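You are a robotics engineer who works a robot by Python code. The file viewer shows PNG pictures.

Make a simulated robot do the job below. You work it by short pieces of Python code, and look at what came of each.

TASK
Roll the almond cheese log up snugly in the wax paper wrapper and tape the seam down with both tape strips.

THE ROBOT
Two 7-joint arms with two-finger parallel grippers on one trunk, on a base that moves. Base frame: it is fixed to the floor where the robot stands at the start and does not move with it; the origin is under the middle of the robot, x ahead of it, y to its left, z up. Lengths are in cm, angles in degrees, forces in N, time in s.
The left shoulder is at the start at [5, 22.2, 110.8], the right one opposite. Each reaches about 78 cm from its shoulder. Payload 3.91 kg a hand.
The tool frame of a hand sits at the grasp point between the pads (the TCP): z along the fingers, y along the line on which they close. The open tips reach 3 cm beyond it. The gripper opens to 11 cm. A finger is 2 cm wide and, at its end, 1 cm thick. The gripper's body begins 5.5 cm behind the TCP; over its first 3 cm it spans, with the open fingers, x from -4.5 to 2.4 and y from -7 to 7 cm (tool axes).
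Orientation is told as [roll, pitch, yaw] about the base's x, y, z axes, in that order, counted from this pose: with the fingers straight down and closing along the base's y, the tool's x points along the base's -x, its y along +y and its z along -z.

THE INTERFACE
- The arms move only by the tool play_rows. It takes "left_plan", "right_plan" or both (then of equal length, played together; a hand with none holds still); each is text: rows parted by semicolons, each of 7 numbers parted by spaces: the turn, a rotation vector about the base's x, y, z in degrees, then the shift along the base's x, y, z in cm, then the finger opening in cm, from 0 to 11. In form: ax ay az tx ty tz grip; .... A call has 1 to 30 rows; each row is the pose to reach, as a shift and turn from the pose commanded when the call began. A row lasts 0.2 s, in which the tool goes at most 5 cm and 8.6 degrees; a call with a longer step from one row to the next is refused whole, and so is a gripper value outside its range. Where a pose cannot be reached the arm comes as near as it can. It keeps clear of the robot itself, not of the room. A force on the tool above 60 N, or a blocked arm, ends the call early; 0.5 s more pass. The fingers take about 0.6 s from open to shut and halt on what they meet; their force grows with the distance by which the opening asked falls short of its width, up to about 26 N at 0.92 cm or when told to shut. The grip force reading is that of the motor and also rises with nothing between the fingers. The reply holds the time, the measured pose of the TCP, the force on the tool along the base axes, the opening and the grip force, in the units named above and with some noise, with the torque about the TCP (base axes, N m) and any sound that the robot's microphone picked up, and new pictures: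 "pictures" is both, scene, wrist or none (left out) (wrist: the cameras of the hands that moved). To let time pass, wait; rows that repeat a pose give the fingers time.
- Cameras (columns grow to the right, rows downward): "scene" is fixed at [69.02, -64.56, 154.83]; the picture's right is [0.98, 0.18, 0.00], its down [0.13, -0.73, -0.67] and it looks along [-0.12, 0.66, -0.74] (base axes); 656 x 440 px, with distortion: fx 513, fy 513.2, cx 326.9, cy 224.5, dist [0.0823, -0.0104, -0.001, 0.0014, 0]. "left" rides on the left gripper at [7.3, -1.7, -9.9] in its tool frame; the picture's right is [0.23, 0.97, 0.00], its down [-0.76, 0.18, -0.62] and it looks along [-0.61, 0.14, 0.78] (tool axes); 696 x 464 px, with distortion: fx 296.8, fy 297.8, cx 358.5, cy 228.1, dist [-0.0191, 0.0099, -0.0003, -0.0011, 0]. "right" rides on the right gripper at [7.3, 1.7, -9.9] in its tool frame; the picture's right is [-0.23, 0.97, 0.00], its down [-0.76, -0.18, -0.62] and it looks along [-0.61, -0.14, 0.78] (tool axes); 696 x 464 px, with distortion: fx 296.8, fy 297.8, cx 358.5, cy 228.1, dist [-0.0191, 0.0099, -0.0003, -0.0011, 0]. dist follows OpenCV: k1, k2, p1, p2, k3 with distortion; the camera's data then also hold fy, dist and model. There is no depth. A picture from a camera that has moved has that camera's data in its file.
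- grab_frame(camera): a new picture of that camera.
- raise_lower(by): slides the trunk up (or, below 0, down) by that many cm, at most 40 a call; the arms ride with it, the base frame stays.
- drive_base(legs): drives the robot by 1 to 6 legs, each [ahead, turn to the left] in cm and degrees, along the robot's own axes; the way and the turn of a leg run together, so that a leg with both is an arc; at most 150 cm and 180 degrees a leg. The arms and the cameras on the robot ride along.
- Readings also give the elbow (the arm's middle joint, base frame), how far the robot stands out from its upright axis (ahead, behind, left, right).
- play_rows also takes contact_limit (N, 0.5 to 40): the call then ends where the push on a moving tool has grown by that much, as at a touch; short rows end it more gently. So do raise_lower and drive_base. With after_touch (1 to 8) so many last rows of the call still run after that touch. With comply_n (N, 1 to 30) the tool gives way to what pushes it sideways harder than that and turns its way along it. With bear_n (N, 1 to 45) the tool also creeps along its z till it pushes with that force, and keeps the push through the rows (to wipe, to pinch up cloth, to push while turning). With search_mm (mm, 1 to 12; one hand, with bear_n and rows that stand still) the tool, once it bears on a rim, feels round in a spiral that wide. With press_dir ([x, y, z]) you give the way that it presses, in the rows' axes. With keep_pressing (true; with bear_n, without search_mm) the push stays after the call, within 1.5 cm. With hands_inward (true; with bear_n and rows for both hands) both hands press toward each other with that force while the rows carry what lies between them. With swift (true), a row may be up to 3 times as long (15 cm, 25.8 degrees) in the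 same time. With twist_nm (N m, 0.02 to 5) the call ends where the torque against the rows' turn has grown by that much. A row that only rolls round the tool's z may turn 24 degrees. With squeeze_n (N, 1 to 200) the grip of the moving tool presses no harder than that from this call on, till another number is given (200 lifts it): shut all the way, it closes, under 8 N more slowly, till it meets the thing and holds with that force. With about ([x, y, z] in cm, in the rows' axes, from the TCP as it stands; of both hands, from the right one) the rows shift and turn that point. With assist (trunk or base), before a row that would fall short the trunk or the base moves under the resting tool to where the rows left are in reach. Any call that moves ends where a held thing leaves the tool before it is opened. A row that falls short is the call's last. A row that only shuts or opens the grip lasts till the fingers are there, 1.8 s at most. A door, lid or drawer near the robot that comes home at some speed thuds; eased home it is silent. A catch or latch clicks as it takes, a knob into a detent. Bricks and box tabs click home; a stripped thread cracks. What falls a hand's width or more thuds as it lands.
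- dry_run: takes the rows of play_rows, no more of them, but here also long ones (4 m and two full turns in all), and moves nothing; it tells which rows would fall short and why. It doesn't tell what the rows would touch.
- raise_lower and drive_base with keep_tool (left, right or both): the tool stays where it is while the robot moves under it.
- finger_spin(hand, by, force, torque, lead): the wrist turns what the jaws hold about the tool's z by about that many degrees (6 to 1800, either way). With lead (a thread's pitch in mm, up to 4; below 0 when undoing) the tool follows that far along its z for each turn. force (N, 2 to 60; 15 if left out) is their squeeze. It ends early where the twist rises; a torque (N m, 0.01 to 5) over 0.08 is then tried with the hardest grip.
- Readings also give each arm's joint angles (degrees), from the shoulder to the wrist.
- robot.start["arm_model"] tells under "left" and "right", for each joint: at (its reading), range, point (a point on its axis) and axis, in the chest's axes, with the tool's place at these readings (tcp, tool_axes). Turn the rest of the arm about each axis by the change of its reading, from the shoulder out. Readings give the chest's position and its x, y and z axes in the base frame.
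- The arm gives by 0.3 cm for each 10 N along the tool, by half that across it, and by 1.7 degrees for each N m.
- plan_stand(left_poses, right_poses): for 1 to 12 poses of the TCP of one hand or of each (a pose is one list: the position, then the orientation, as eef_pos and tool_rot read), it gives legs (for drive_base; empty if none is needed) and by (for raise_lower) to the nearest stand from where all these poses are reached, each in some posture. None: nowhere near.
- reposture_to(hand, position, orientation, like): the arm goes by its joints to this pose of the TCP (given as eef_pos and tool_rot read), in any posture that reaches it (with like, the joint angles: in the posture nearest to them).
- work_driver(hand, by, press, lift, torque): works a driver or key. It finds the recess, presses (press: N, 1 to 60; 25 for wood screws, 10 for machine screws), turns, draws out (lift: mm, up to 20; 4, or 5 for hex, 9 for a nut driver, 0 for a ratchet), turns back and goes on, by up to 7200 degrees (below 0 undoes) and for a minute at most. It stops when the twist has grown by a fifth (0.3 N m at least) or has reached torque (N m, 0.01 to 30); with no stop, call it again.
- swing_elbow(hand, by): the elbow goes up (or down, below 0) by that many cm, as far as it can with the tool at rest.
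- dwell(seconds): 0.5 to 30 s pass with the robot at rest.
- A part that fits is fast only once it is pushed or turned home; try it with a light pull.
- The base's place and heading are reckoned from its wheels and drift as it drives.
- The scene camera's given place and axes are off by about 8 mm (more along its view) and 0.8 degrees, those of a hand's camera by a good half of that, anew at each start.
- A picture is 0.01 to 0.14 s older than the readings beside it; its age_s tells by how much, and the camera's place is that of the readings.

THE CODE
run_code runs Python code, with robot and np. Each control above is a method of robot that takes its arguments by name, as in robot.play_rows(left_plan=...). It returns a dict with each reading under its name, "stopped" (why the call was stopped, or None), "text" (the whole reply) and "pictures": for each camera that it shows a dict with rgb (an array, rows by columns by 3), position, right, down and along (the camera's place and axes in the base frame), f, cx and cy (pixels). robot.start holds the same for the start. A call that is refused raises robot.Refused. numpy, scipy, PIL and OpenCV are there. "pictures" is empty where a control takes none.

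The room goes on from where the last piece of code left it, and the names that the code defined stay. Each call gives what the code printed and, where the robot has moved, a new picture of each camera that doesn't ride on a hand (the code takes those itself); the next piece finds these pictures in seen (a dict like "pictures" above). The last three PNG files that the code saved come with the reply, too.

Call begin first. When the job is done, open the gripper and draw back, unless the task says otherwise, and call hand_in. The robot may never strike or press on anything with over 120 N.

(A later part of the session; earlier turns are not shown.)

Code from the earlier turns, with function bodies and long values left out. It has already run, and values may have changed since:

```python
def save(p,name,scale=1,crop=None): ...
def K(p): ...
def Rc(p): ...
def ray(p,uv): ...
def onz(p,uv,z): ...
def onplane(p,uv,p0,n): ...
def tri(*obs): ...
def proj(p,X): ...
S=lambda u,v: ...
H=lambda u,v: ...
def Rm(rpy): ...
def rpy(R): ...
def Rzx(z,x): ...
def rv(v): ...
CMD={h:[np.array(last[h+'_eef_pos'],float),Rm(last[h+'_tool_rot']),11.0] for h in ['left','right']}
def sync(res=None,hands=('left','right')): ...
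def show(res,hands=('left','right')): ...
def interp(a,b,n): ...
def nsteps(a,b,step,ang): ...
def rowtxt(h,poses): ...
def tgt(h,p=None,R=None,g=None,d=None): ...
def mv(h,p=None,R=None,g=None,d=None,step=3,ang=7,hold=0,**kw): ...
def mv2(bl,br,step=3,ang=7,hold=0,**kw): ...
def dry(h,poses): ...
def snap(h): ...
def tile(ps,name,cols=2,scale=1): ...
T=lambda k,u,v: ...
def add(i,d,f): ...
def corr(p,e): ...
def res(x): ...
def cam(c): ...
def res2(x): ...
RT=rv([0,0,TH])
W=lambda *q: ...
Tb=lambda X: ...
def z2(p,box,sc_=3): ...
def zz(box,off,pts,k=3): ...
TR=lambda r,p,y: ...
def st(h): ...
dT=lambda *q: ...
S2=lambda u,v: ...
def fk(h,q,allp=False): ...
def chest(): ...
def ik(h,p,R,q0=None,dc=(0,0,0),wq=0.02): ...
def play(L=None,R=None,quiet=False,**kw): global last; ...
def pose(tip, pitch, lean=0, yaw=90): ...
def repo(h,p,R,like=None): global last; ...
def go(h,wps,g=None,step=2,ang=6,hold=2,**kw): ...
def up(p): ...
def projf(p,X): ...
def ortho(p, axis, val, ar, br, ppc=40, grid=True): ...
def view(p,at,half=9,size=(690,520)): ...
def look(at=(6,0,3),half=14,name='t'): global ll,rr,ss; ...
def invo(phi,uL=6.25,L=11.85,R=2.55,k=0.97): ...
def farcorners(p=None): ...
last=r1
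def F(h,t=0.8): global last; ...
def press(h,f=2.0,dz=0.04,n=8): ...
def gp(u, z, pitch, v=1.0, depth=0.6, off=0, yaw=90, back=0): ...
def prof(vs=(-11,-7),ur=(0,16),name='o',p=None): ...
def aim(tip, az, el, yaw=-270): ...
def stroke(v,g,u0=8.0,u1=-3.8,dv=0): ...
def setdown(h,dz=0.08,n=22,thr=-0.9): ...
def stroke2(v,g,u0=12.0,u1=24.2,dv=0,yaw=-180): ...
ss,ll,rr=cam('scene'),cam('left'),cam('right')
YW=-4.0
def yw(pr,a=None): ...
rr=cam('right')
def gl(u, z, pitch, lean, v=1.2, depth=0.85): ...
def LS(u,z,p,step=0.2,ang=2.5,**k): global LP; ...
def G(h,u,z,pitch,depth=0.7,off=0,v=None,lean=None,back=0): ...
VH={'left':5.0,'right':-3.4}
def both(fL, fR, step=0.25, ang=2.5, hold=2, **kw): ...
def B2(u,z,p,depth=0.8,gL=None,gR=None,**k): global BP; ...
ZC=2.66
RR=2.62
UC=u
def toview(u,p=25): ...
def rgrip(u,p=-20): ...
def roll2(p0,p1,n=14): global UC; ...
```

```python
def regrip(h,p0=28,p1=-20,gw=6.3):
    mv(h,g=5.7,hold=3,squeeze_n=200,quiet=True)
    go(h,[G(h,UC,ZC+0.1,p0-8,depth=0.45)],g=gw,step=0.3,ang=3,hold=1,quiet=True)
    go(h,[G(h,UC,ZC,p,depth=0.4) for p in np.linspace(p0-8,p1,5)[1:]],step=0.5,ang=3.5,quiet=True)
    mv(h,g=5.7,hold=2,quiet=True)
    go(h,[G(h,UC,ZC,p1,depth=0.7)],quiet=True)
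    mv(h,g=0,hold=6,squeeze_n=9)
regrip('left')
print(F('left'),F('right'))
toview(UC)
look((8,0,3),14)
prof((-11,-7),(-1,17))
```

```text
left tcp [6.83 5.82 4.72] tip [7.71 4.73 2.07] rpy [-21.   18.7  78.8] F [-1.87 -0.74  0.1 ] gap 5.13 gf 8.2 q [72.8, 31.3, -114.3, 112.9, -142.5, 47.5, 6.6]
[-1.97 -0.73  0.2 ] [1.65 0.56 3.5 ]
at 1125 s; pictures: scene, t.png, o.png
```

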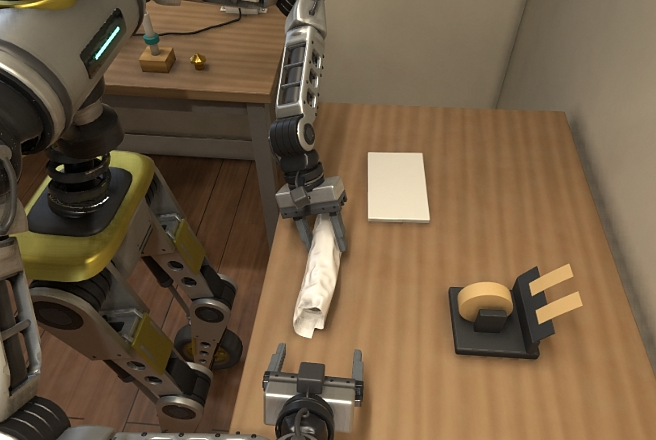

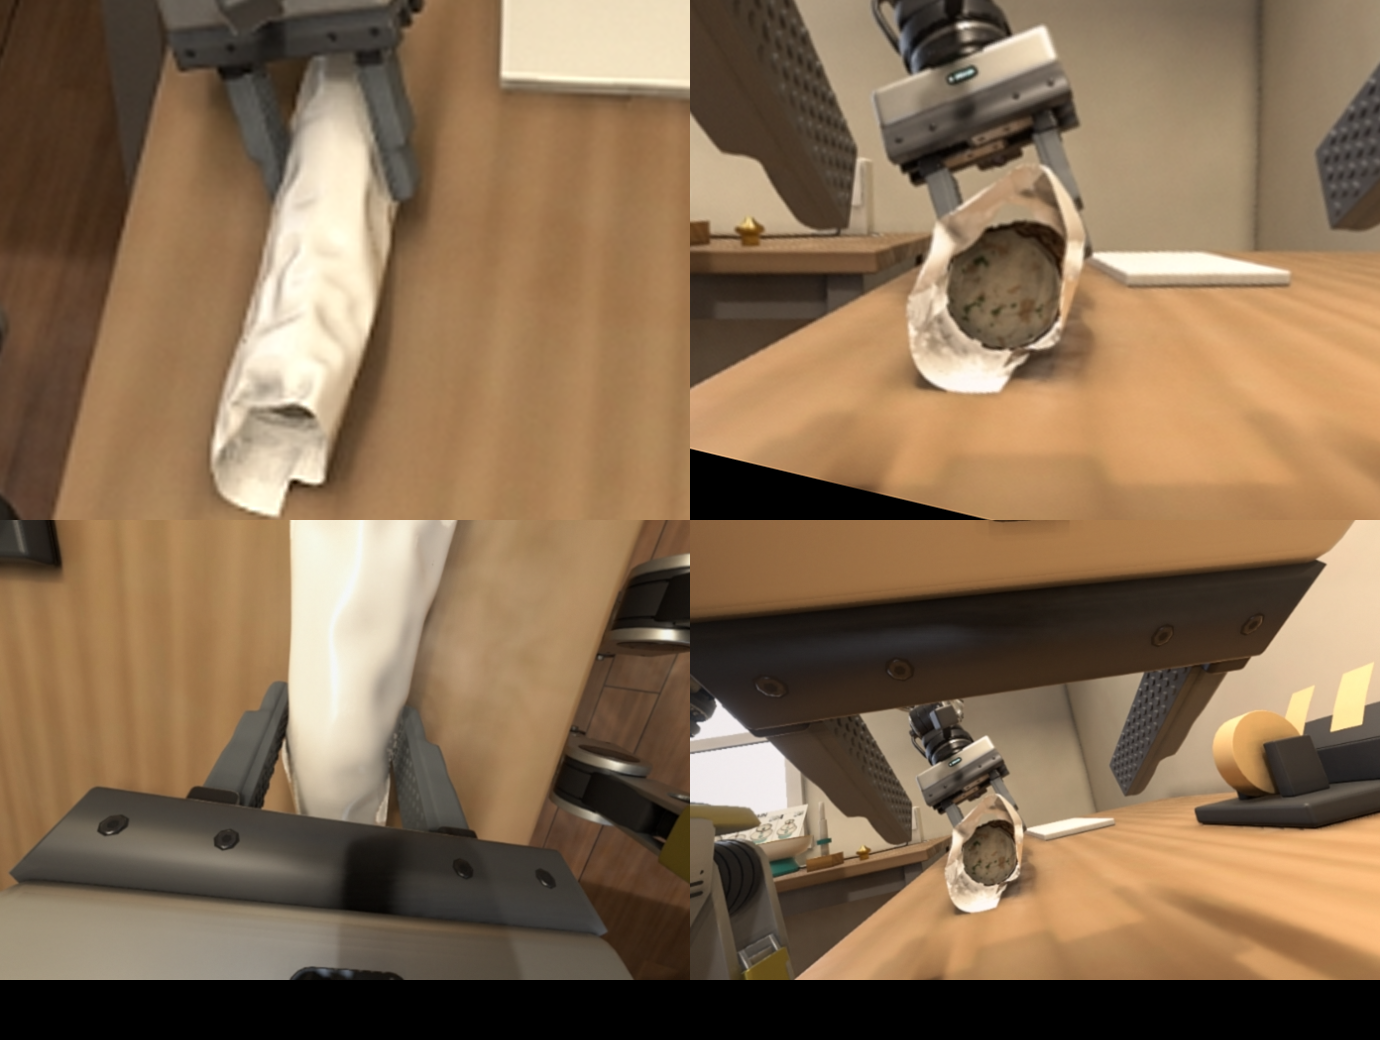

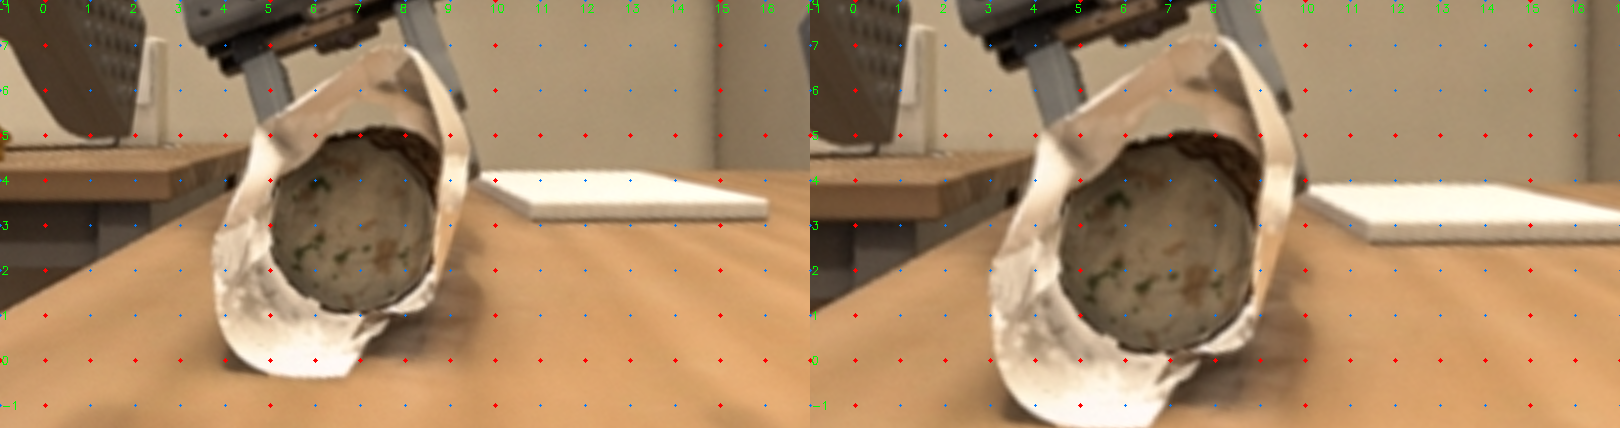

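```python
ZC=2.70
rgrip(UC)
roll2(-20,27)
regrip('left',27)
toview(UC)
look((10,0,3),14)
prof((-11,-7),(1,19))
```

```text
right tcp [ 6.11 -4.14  4.8 ] tip [ 7.14 -3.08  2.19] rpy [-21.5 -20.8  94. ] F [-0.82 -0.23 -0.8 ] gap 5.12 gf 7.2 q [12.0, 30.1, -45.5, 118.1, -153.2, 73.3, 143.0]
left tcp [10.68  5.63  4.55] tip [9.32 4.7  2.04] rpy [28.6 17.7 95.2] F [-0.81 -0.03  0.7 ] gap 5.13 gf 7.8 q [72.6, 16.4, -105.4, 66.5, -62.6, 69.9, -48.9]
right tcp [ 9.95 -4.55  4.72] tip [ 8.77 -3.34  2.24] rpy [ 28.6 -19.7  75.7] F [ 0.18 -0.22  3.  ] gap 5.12 gf 7.4 q [34.2, 15.9, -38.8, 76.9, -113.7, 102.0, 136.5]
UC 9.33 [-0.14  0.71  0.2 ] [0.81 0.03 3.1 ]
left tcp [9.08 5.59 4.73] tip [9.95 4.49 2.08] rpy [-20.9  18.8  78.5] F [-0.37  0.33 -0.5 ] gap 5.16 gf 8.0 q [77.6, 28.7, -118.6, 108.6, -139.0, 42.0, 7.1]
at 1162 s; pictures: scene, t.png, o.png
```

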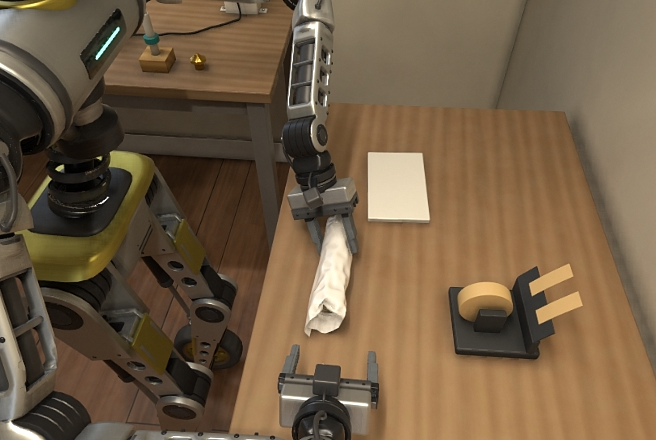

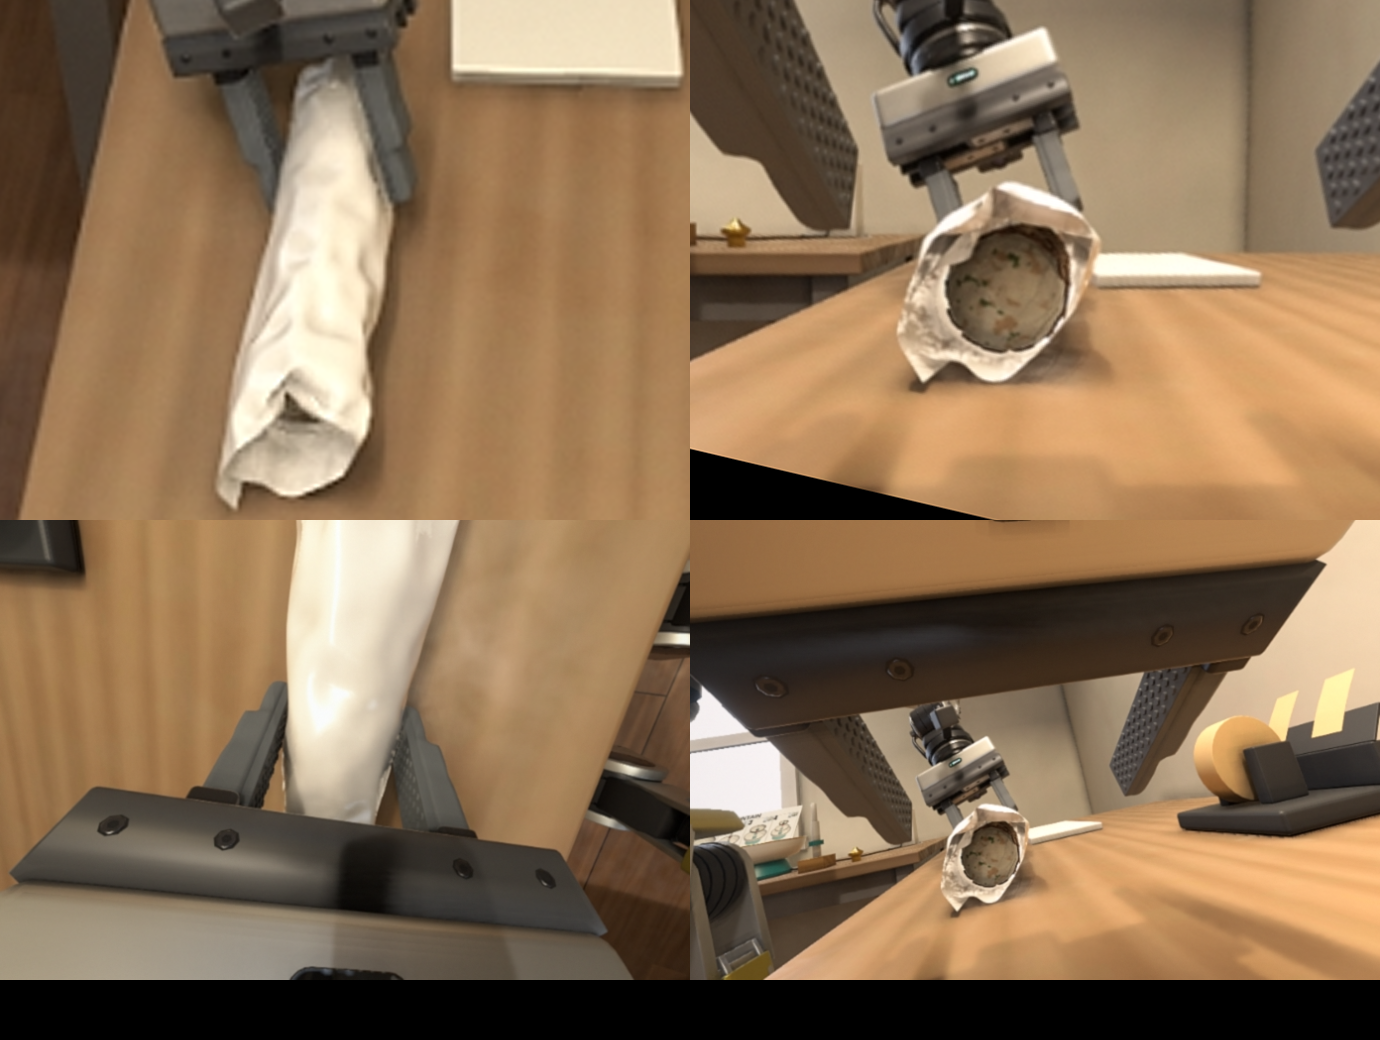

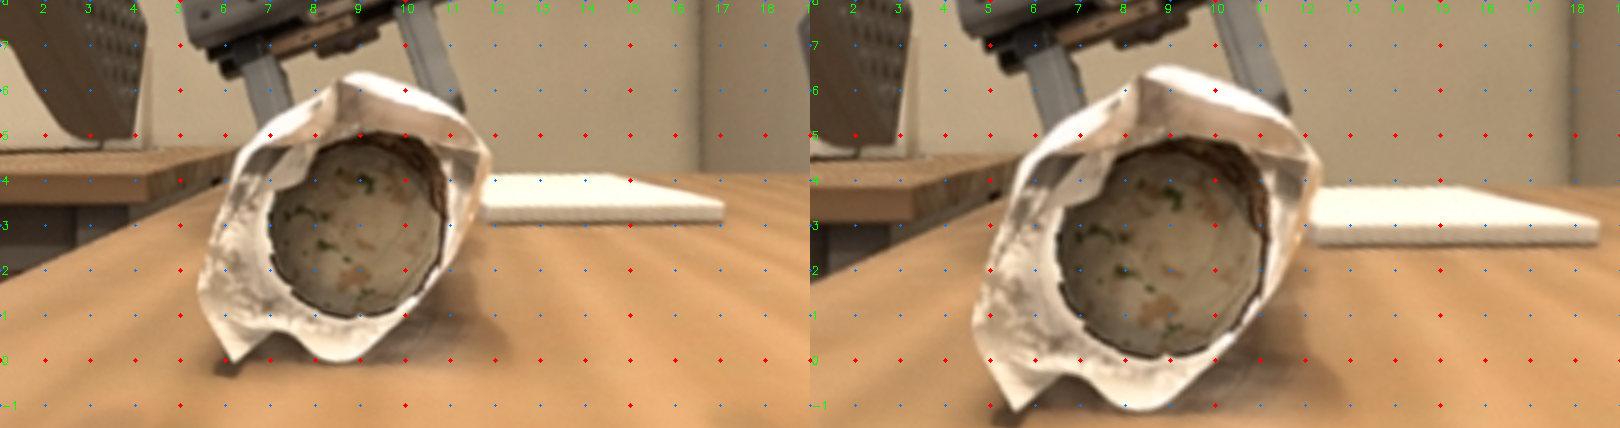

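```python
rgrip(UC)
roll2(-20,27)
regrip('left',27)
toview(UC)
look((12,0,3),14)
prof((-11,-7),(3,21))
```

```text
right tcp [ 8.25 -4.42  4.79] tip [ 9.27 -3.36  2.17] rpy [-21.4 -20.5  94.1] F [-1.64 -0.36 -0.5 ] gap 5.12 gf 8.0 q [15.4, 29.3, -45.2, 114.5, -150.7, 73.2, 141.4]
left tcp [12.95  5.39  4.59] tip [11.58  4.46  2.09] rpy [28.8 17.7 95.2] F [0.01 2.41 0.7 ] gap 5.14 gf 8.2 q [73.3, 11.9, -108.1, 57.0, -57.6, 71.7, -54.5]
right tcp [12.19 -4.74  4.59] tip [11.01 -3.52  2.11] rpy [ 28.8 -19.5  75.4] F [-0.11 -2.4   1.5 ] gap 5.09 gf 8.0 q [37.9, 14.2, -39.6, 69.2, -113.5, 100.9, 132.9]
UC 11.48 [-0.54  1.95  0.4 ] [-0.48 -0.86  2.4 ]
left tcp [11.09  5.51  4.55] tip [11.97  4.42  1.89] rpy [-20.9  18.5  78.7] F [-0.66  0.46 -0.2 ] gap 5.16 gf 7.3 q [81.6, 26.0, -121.7, 104.4, -134.1, 38.1, 5.8]
at 1195 s; pictures: scene, t.png, o.png
```

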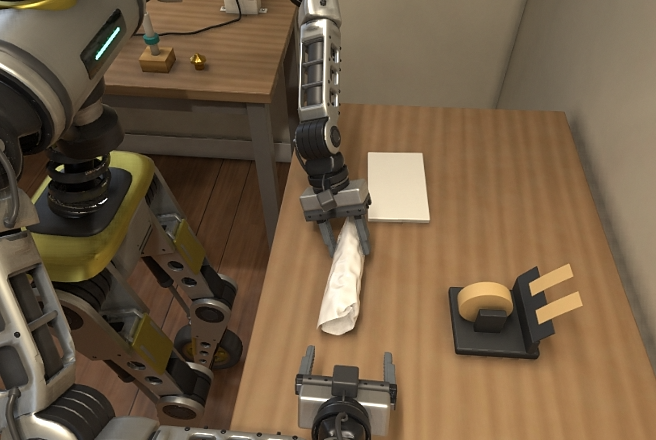

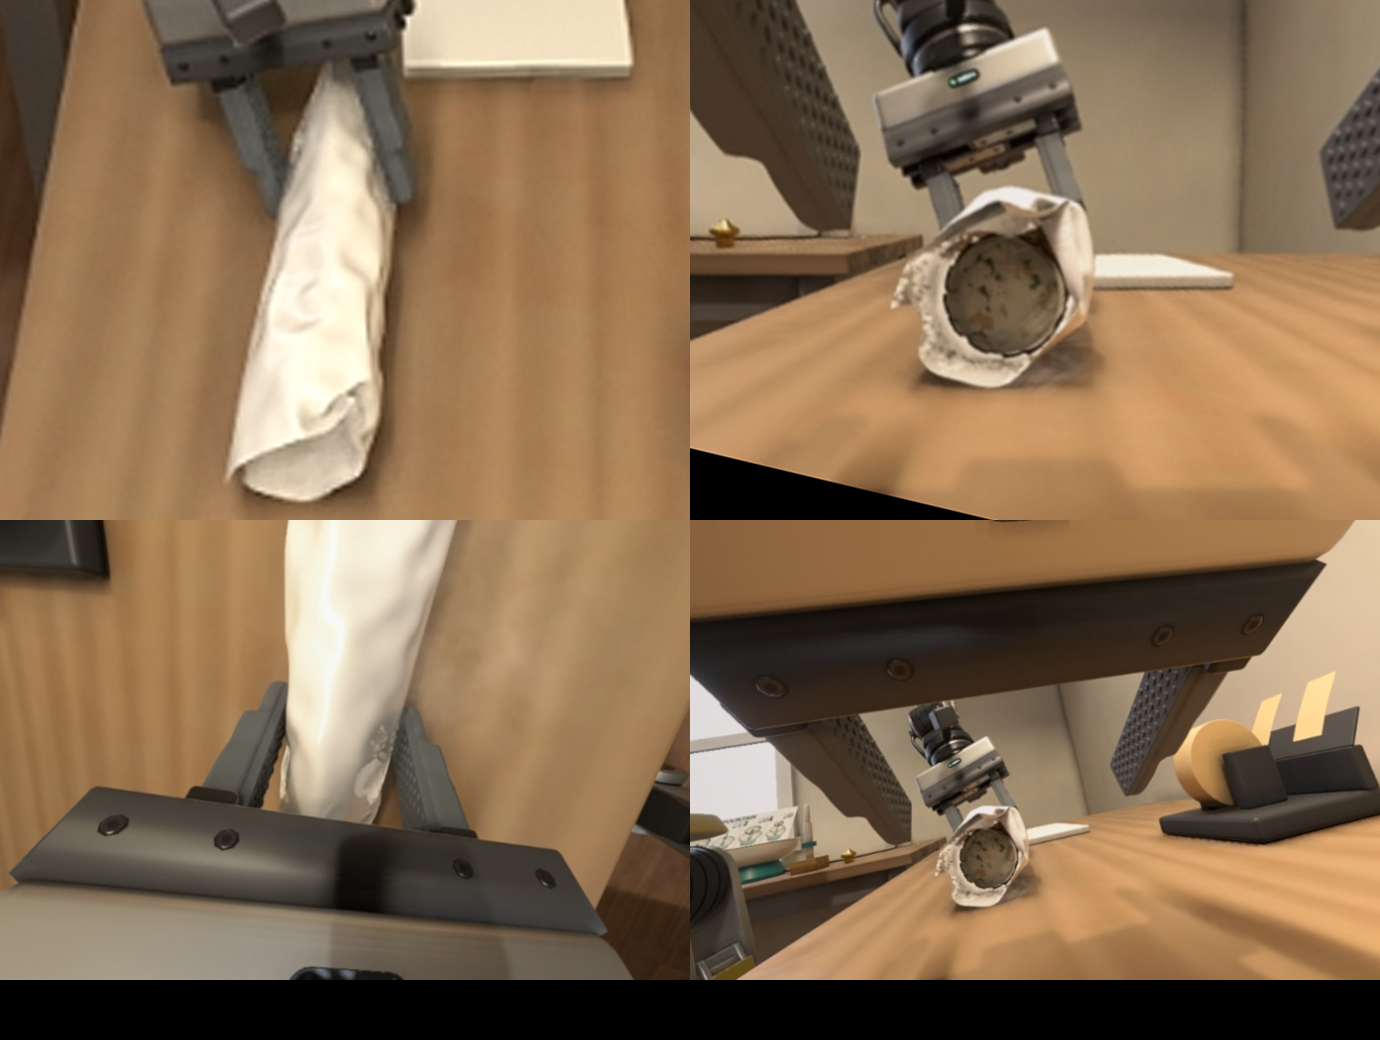

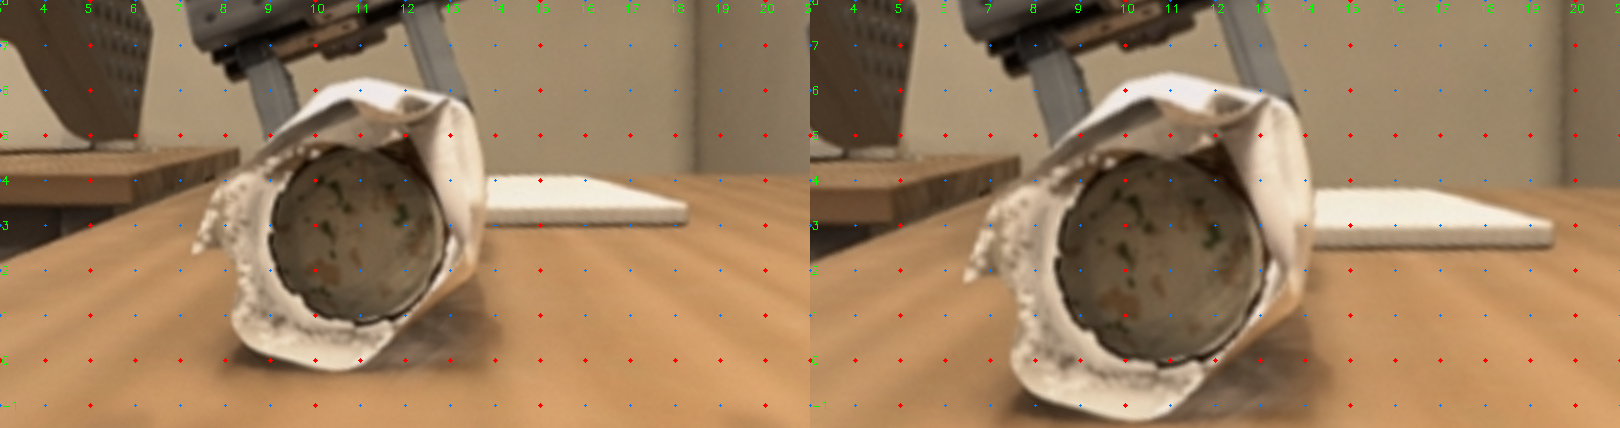

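```python
for z in (70,80,90,100):
    print(z,[np.round(Tb(onz(ss,px,z)),1) for px in [(152,162),(135,215),(112,255)]])
P=[pose((44.0,-4,11.0),0,0,-90),pose((44.2,-9,11.0),0,0,-90),pose((44.0,-4,11.0),10,0,-90)]
from scipy.spatial.transform import Rotation as Rot
save(ss,'s',2)
```

```text
70 [array([-40. ,  38.4, -10. ]), array([-37.9,  20.6, -10. ]), array([-38.6,   9. , -10. ])]
80 [array([-33.6,  27.5,   0. ]), array([-31.7,  11.8,   0. ]), array([-32.3,   1.6,   0. ])]
90 [array([-27.1,  16.6,  10. ]), array([-25.5,   3. ,  10. ]), array([-26. ,  -5.8,  10. ])]
100 [array([-20.7,   5.7,  20. ]), array([-19.3,  -5.8,  20. ]), array([-19.8, -13.3,  20. ])]
at 1195 s; pictures: s.png
```

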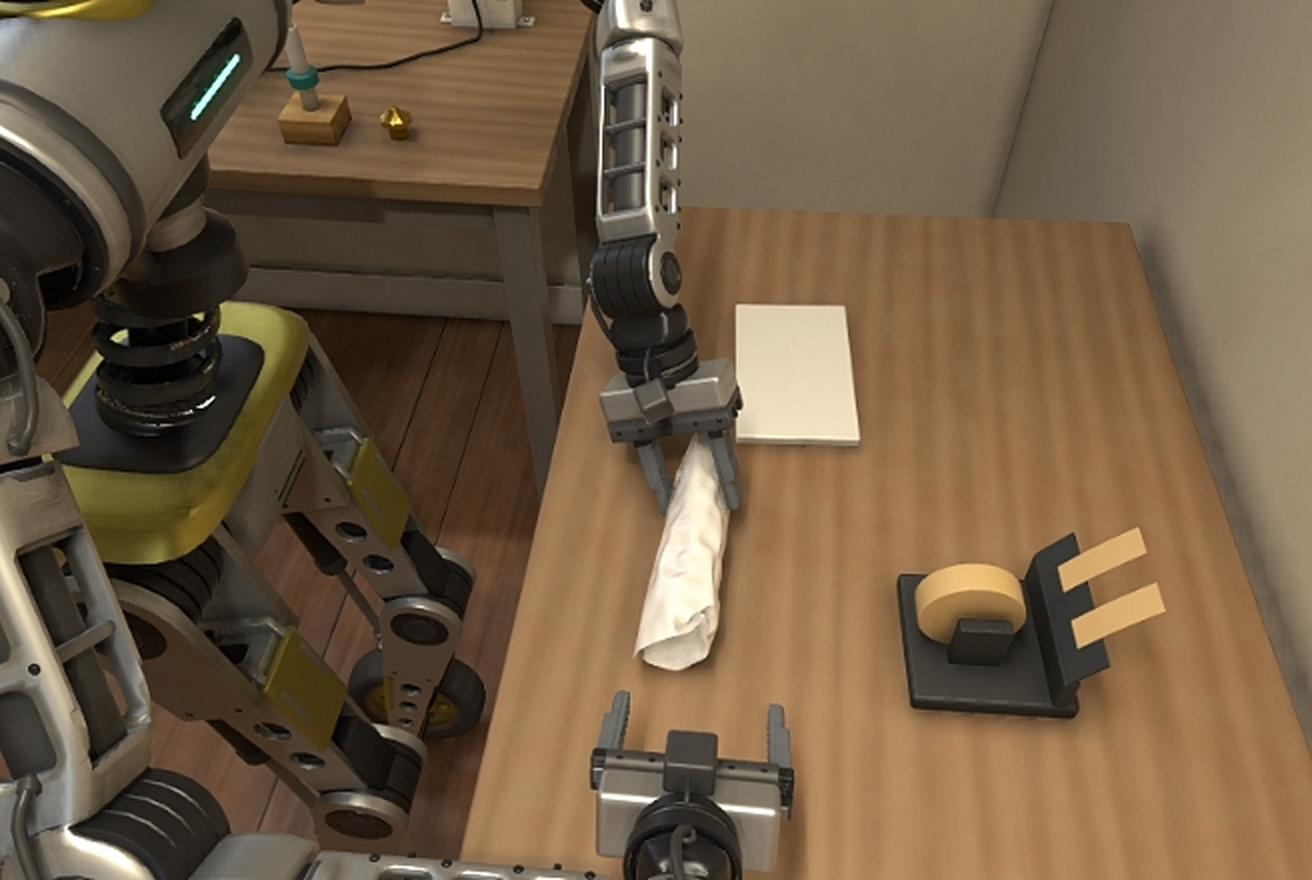

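```python
for nm,a,b in [('knee',(224,297),(194,385)),('thigh plate top',(188,222),(152,318)),('thigh plate bottom',(205,256),(171,352))]:
    for z in range(30,100,1):
        A_,B_=Tb(onz(ss,a,z)),Tb(onz(ss,b,z))
        if (A_[1]+B_[1])/2<2.8: print(nm,z,np.round(A_,1),np.round(B_,1));break
print(last['text'][-900:])
for d in (10,12,14):
  for dz in (0,-6):
    dc=dT(d,0,dz)
    out=[]
    for p,R in P+[pose((43.5,-7,10.8),38,-50,-270),pose((43.5,-7,10.8),10,-50,-270)]:
        best=min((ik('right',p,R,q0,dc) for q0 in ([30,20,-45,60,-100,80,0],[60,20,-60,30,-60,80,-50],[40,20,-45,50,-100,80,130])),key=lambda x:x[1])
        out.append((round(best[1],1),np.round(best[0]).astype(int).tolist()))
    print(d,dz,out)
```

```text
knee 50 [-19.2  13.6 -30. ] [-20.2  -8.8 -30. ]
thigh plate top 77 [-22.2  13.5  -3. ] [-21.9  -9.2  -3. ]
thigh plate bottom 65 [-21.2  14.2 -15. ] [-21.4  -9.2 -15. ]
3.7]
left_wrist_force: [-0.1, 0.3, 0.1]
left_mean force: [0.05, -0.45, 0.02]
left_ft_torque: [0.01, 0.04, -0.02]
left_finger_gap: 5.16
left_grip_force: 6.9
left_joint angles: [81.5, 26.0, -121.7, 104.3, -134.2, 38.0, 5.9]
left_elbow: [48.57, 24.14, 117.01]
right_eef_pos: [64.61, -31.48, 87.55]
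right_tool_rot: [-0.3, -62.3, 95.2]
right_wrist_force: [-0.3, 0.4, -0.1]
right_mean force: [-0.34, 0.02, -0.68]
right_ft_torque: [0.03, -0.02, 0.0]
right_finger_gap: 10.02
right_grip_force: 0.0
right_joint angles: [19.6, 36.9, -16.8, 72.7, -77.8, 86.1, 87.1]
right_elbow: [36.95, -50.33, 100.06]
right joints allow a turn about the tool's z of: [90.0, -260.0]
trunk travel left (down, up): [-46.4, 1.8]
robot x, y, heading: [19.49, -12.13, 4.3]
stands out: [50.0, 29.3, 40.5, 46.4]
chest position: [19.43, -12.19, 122.28]
chest axes: [[0.9968, 0.0802, 0.0], [-0.0802, 0.9968, -0.0001], [0.0, 0.0001, 1.0]]
10 0 [(np.float64(2.6), [77, -13, -28, 8, 24, -82, 106]), (np.float64(1.9), [78, -8, -33, 8, 31, -83, 102]), (np.float64(5.7), [77, -14, 6, 8, -7, -89, 103]), (np.float64(9.9), [74, 8, -91, 8, -38, 93, 107]), (np.float64(4.2), [74, 7, -87, 8, -43, 82, 86])]
10 -6 [(np.float64(2.1), [83, -14, -19, 8, 17, -89, 106]), (np.float64(1.4), [83, -9, -21, 7, 20, -89, 101]), (np.float64(5.2), [83, -15, 9, 8, -9, -95, 103]), (np.float64(8.7), [79, 8, -92, 8, -35, 97, 110]), (np.float64(3.1), [79, 8, -80, 8, -50, 87, 90])]
12 0 [(np.float64(1.0), [77, -15, -7, 8, 4, -84, 105]), (np.float64(0.3), [77, -12, 26, 7, -28, -84, 98]), (np.float64(4.1), [77, -15, 12, 8, -13, -90, 103]), (np.float64(8.3), [73, 8, -92, 8, -37, 94, 106]), (np.float64(2.6), [72, 7, -75, 8, -55, 84, 86])]
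12 -6 [(np.float64(0.5), [83, -17, 18, 8, -20, -90, 104]), (np.float64(0.0), [87, -1, -89, 20, -92, 87, -70]), (np.float64(3.6), [83, -15, 12, 8, -11, -96, 103]), (np.float64(7.1), [78, 8, -91, 8, -37, 99, 110]), (np.float64(1.4), [78, 8, -73, 8, -57, 89, 90])]
14 0 [(np.float64(0.0), [81, -3, -90, 25, -94, 81, -61]), (np.float64(0.0), [80, 6, -89, 35, -95, 82, -62]), (np.float64(2.5), [77, -16, 14, 8, -15, -92, 103]), (np.float64(6.7), [72, 8, -85, 8, -44, 96, 106]), (np.float64(1.0), [72, 8, -72, 8, -57, 85, 85])]
14 -6 [(np.float64(0.0), [86, 0, -88, 32, -93, 88, -58]), (np.float64(0.0), [86, 9, -87, 40, -94, 88, -59]), (np.float64(2.0), [83, -16, 13, 8, -13, -98, 104]), (np.float64(5.4), [77, 8, -81, 8, -46, 101, 110]), (np.float64(0.0), [71, 9, -36, 18, -92, 93, 95])]
at 1195 s; pictures: none, as the robot has not moved
```

```python
rgrip(UC)
B2(UC,3.6,-18,0.7,quiet=True)
B2(5.5,6.0,0,0.7,step=0.6,ang=3)
look((6,0,6),14)
print(F('left'),F('right'))
```

```text
right tcp [10.4  -4.59  4.72] tip [11.43 -3.54  2.1 ] rpy [-21.4 -20.5  94.1] F [-0.9   0.08 -0.4 ] gap 5.18 gf 7.3 q [18.7, 28.5, -45.4, 110.4, -148.2, 72.3, 140.0]
left tcp [5.89 5.92 8.15] tip [5.81 4.9  5.33] rpy [ 0.1 19.9 86. ] F [ 1.02  1.32 -1.1 ] gap 5.17 gf 8.0 q [90.0, 26.2, -122.9, 108.2, -96.8, 39.4, -11.6]
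right tcp [ 5.27 -4.3   8.23] tip [ 5.33 -3.19  5.44] rpy [  0.2 -21.8  86.2] F [-1.06 -0.71 -1.1 ] gap 5.12 gf 7.6 q [21.9, 27.2, -41.8, 114.2, -130.4, 91.6, 146.4]
[-0.37 -0.77 -2.1 ] [-0.91 -0.12 -2.3 ]
at 1211 s; pictures: scene, t.png
```

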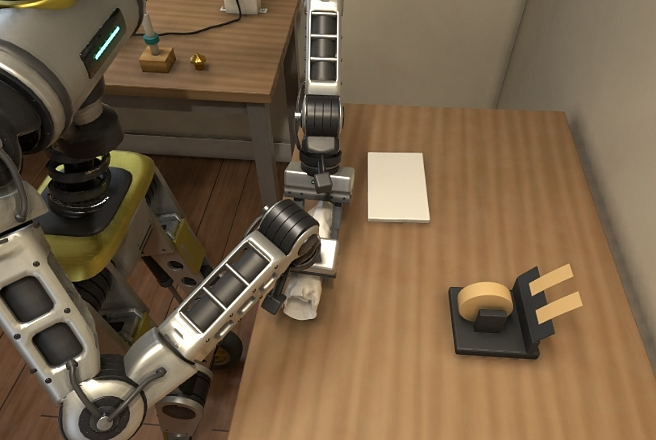

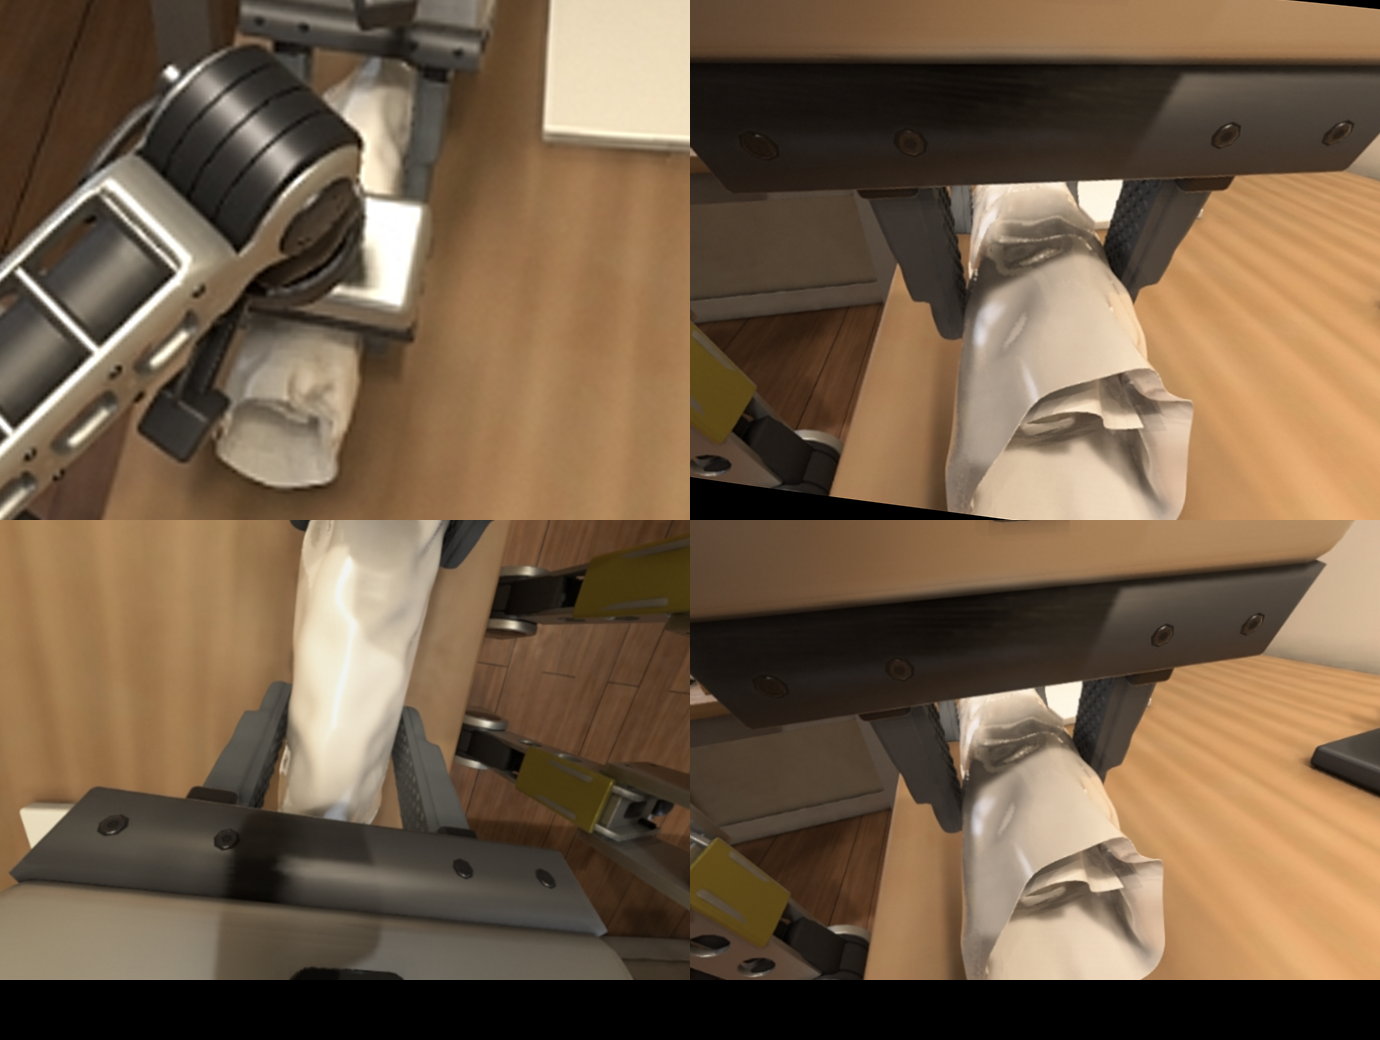

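```python
def meanpose(n=3):
    global last
    o={h:[] for h in CMD};b=[]
    for i in range(n):
        last=robot.dwell(seconds=0.5)
        for h in CMD:o[h].append(np.r_[last[h+'_eef_pos'],last[h+'_tool_rot']])
        b.append(last['robot x, y, heading'])
    return {h:np.mean(o[h],0) for h in o},np.mean(b,0)
m0,b0=meanpose();C0={h:[CMD[h][0].copy(),CMD[h][1].copy(),CMD[h][2]] for h in CMD}
print(m0,b0,{h:CMD[h][0] for h in CMD})
last=robot.drive_base(legs=[[10,0]])
print(last['stopped']);print(last['text'][:300])
m1,b1=meanpose(1);print(m1,b1)
save(cam('scene'),'s',2)
```

```text
{'left': array([54.99, -6.  , 88.11,  0.1 , 19.9 , 90.9 ]), 'right': array([ 55.24, -16.25,  88.21,   0.1 , -21.8 ,  91.1 ])} [ 19.49 -12.13   4.3 ] {'left': array([55.  , -6.08, 88.16]), 'right': array([ 55.16, -16.13,  88.13])}
None
clock: 1216.5
left_eef_pos: [65.15, -5.11, 88.11]
left_tool_rot: [0.1, 19.9, 91.0]
left_wrist_force: [0.9, 0.6, -0.7]
left_ft_torque: [0.02, 0.02, 0.06]
left_finger_gap: 5.17
left_grip_force: 7.4
left_joint angles: [89.9, 26.3, -122.9, 108.1, -96.7, 39.3, -11.7]
left_elbow: [59.41, 25.06, 121.07]
ri
{'left': array([65.16, -5.23, 88.04,  0.1 , 19.9 , 90.9 ]), 'right': array([ 65.3 , -15.36,  88.16,   0.1 , -21.8 ,  91.1 ])} [ 29.69 -11.28   4.6 ]
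at 1217 s; pictures: scene, s.png
```

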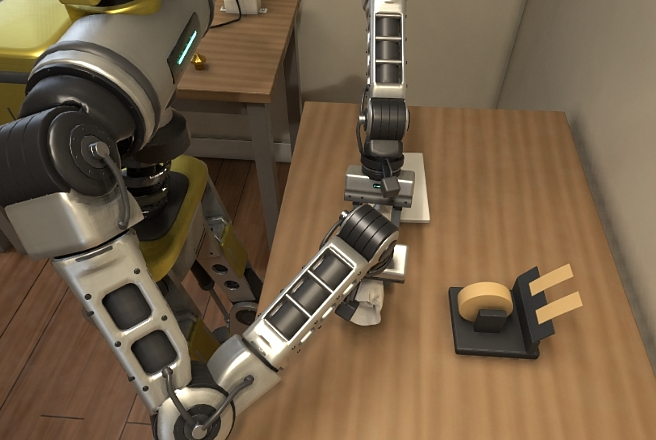

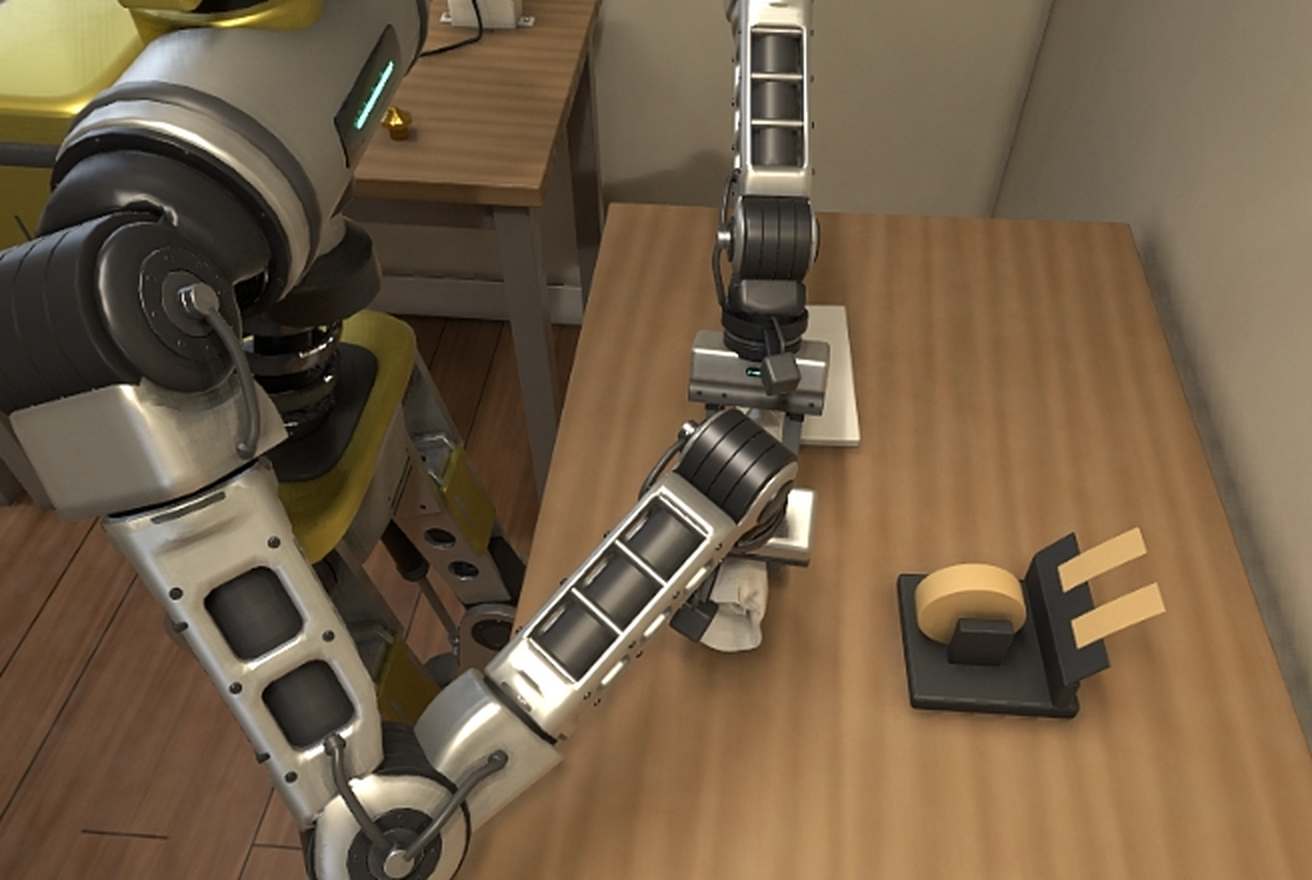

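```python
last=robot.drive_base(legs=[[4.2,0]])
print(last['stopped'])
m1,b1=meanpose(3);print(m1,b1)
dp=np.mean([m1[h][:3]-m0[h][:3] for h in CMD],0);dyaw=np.mean([m1[h][5]-m0[h][5] for h in CMD]);print(dp,dyaw,[m1[h][:3]-m0[h][:3] for h in CMD])
dp[2]=0
for h in CMD: CMD[h][0]=C0[h][0]+dp;CMD[h][1]=rv([0,0,dyaw])@C0[h][1]
print(RT.T@dp)
# the roll's frame moves with the hands: shift the yaw pivot so that G() keeps the same grip line
d=RT.T@dp;Q=rv([0,0,YW])
loc=Q.T@d;print(loc)
for h in CMD:
    VH[h]+=loc[1]
U0=5.5+loc[0]
for h in CMD: print(h,G(h,U0,6.0,0,0.7)[0]-CMD[h][0])
print(VH,U0)
for h in CMD: dry(h,[list(G(h,u,z,p))+[0] for u,z,p in [(16.3,4,27),(16.3,2.7,27),(16.3,2.7,-20),(18.5,2.7,27),(18.5,2.7,-20)]])
save(cam('scene'),'s',2)
```

```text
None
{'left': array([69.27, -4.82, 88.07,  0.1 , 19.9 , 91.  ]), 'right': array([ 69.54, -14.99,  88.17,   0.1 , -21.8 ,  91.1 ])} [ 33.67 -10.96   4.6 ]
[14.29  1.22 -0.04] 0.04999999999999005 [array([14.28,  1.18, -0.04]), array([14.3 ,  1.26, -0.04])]
[14.34 -0.    0.  ]
[14.3  1.   0. ]
left [0. 0. 0.]
right [ 0. -0.  0.]
{'left': np.float64(5.996119233751195), 'right': np.float64(-2.4038807662488058)} 19.80416234391374
every row is in reach
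every row is in reach
at 1220 s; pictures: scene, s.png
```

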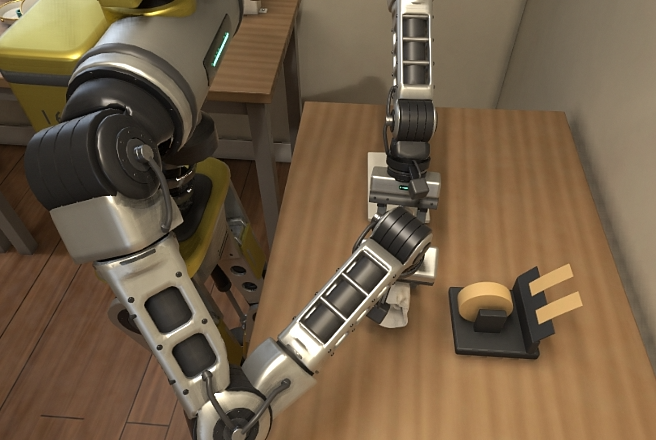

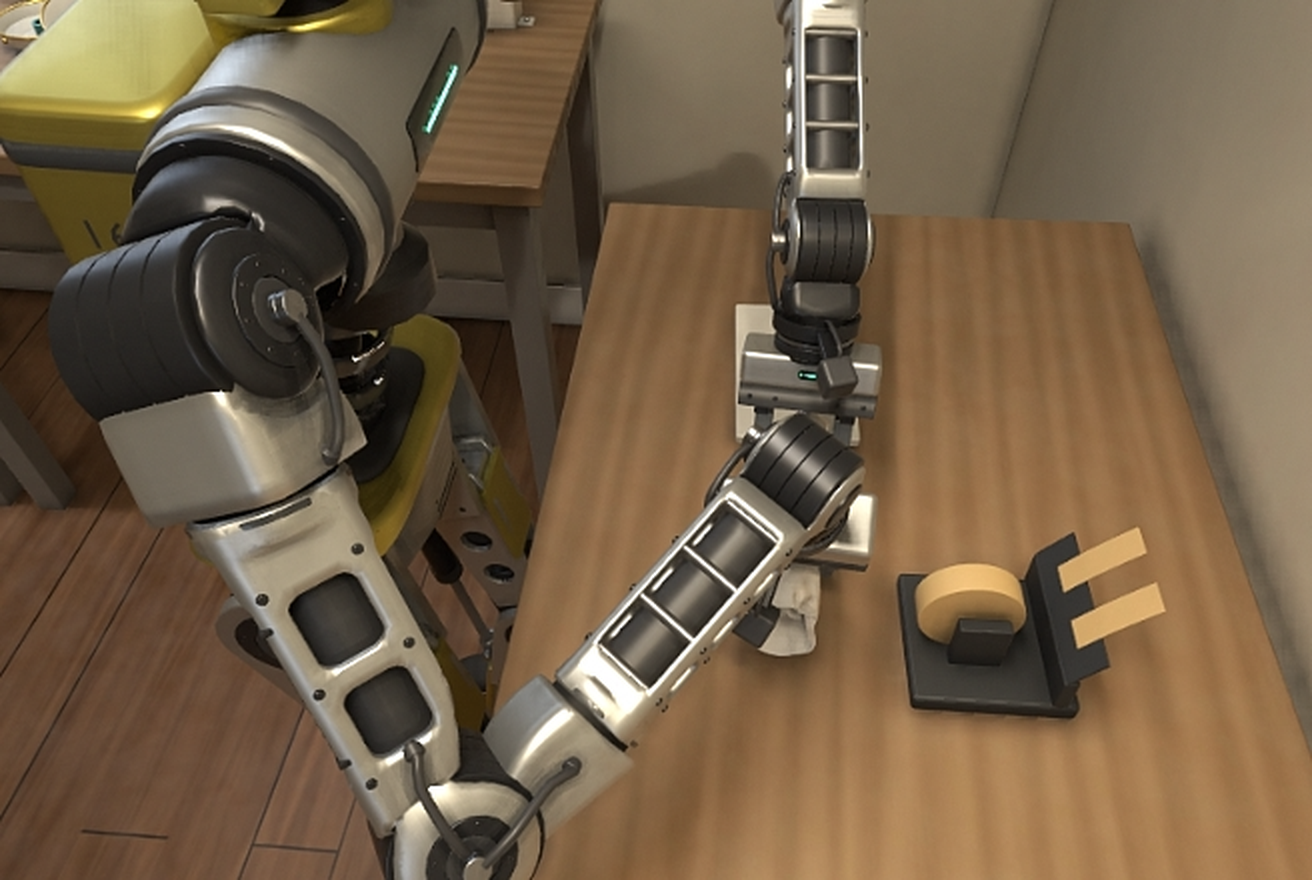

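```python
YW=0;VH={'left':5.0,'right':-3.4};UC=16.3
B2(17.5,4.5,15,0.7,step=0.4,ang=2.5,hold=0,quiet=True)
B2(UC,3.2,26,0.7,step=0.3,ang=2.5,quiet=True)
for z in (2.95,2.8,2.7,2.6):
    B2(UC,z,26,0.7,quiet=True);a,b=F('left'),F('right');print(z,a,b)
    if a[2]+b[2]>-0.8:break
ZC=z
st('left');st('right')
look((16,0,3),14)
```

```text
2.95 [-1.18  0.3  -0.5 ] [ 1.16  0.7  -2.8 ]
2.8 [-0.03 -0.3  -0.9 ] [ 1.04 -0.69 -1.3 ]
2.7 [-1.19 -1.    0.8 ] [ 0.71  0.14 -1.5 ]
left tcp [17.35  5.86  4.55] tip [16.12  4.83  2.01] rpy [27.3 18.  98.9] F [-1.69  0.24  1.6 ] gap 5.07 gf 7.2 q [77.1, 24.6, -115.2, 91.7, -66.5, 52.9, -33.2]
right tcp [17.25 -4.32  4.73] tip [16.04 -3.19  2.23] rpy [ 27.6 -19.9  80.1] F [ 0.71  0.14 -1.5 ] gap 5.05 gf 7.6 q [25.2, 21.8, -41.6, 94.6, -113.1, 101.5, 141.9]
at 1231 s; pictures: scene, t.png
```

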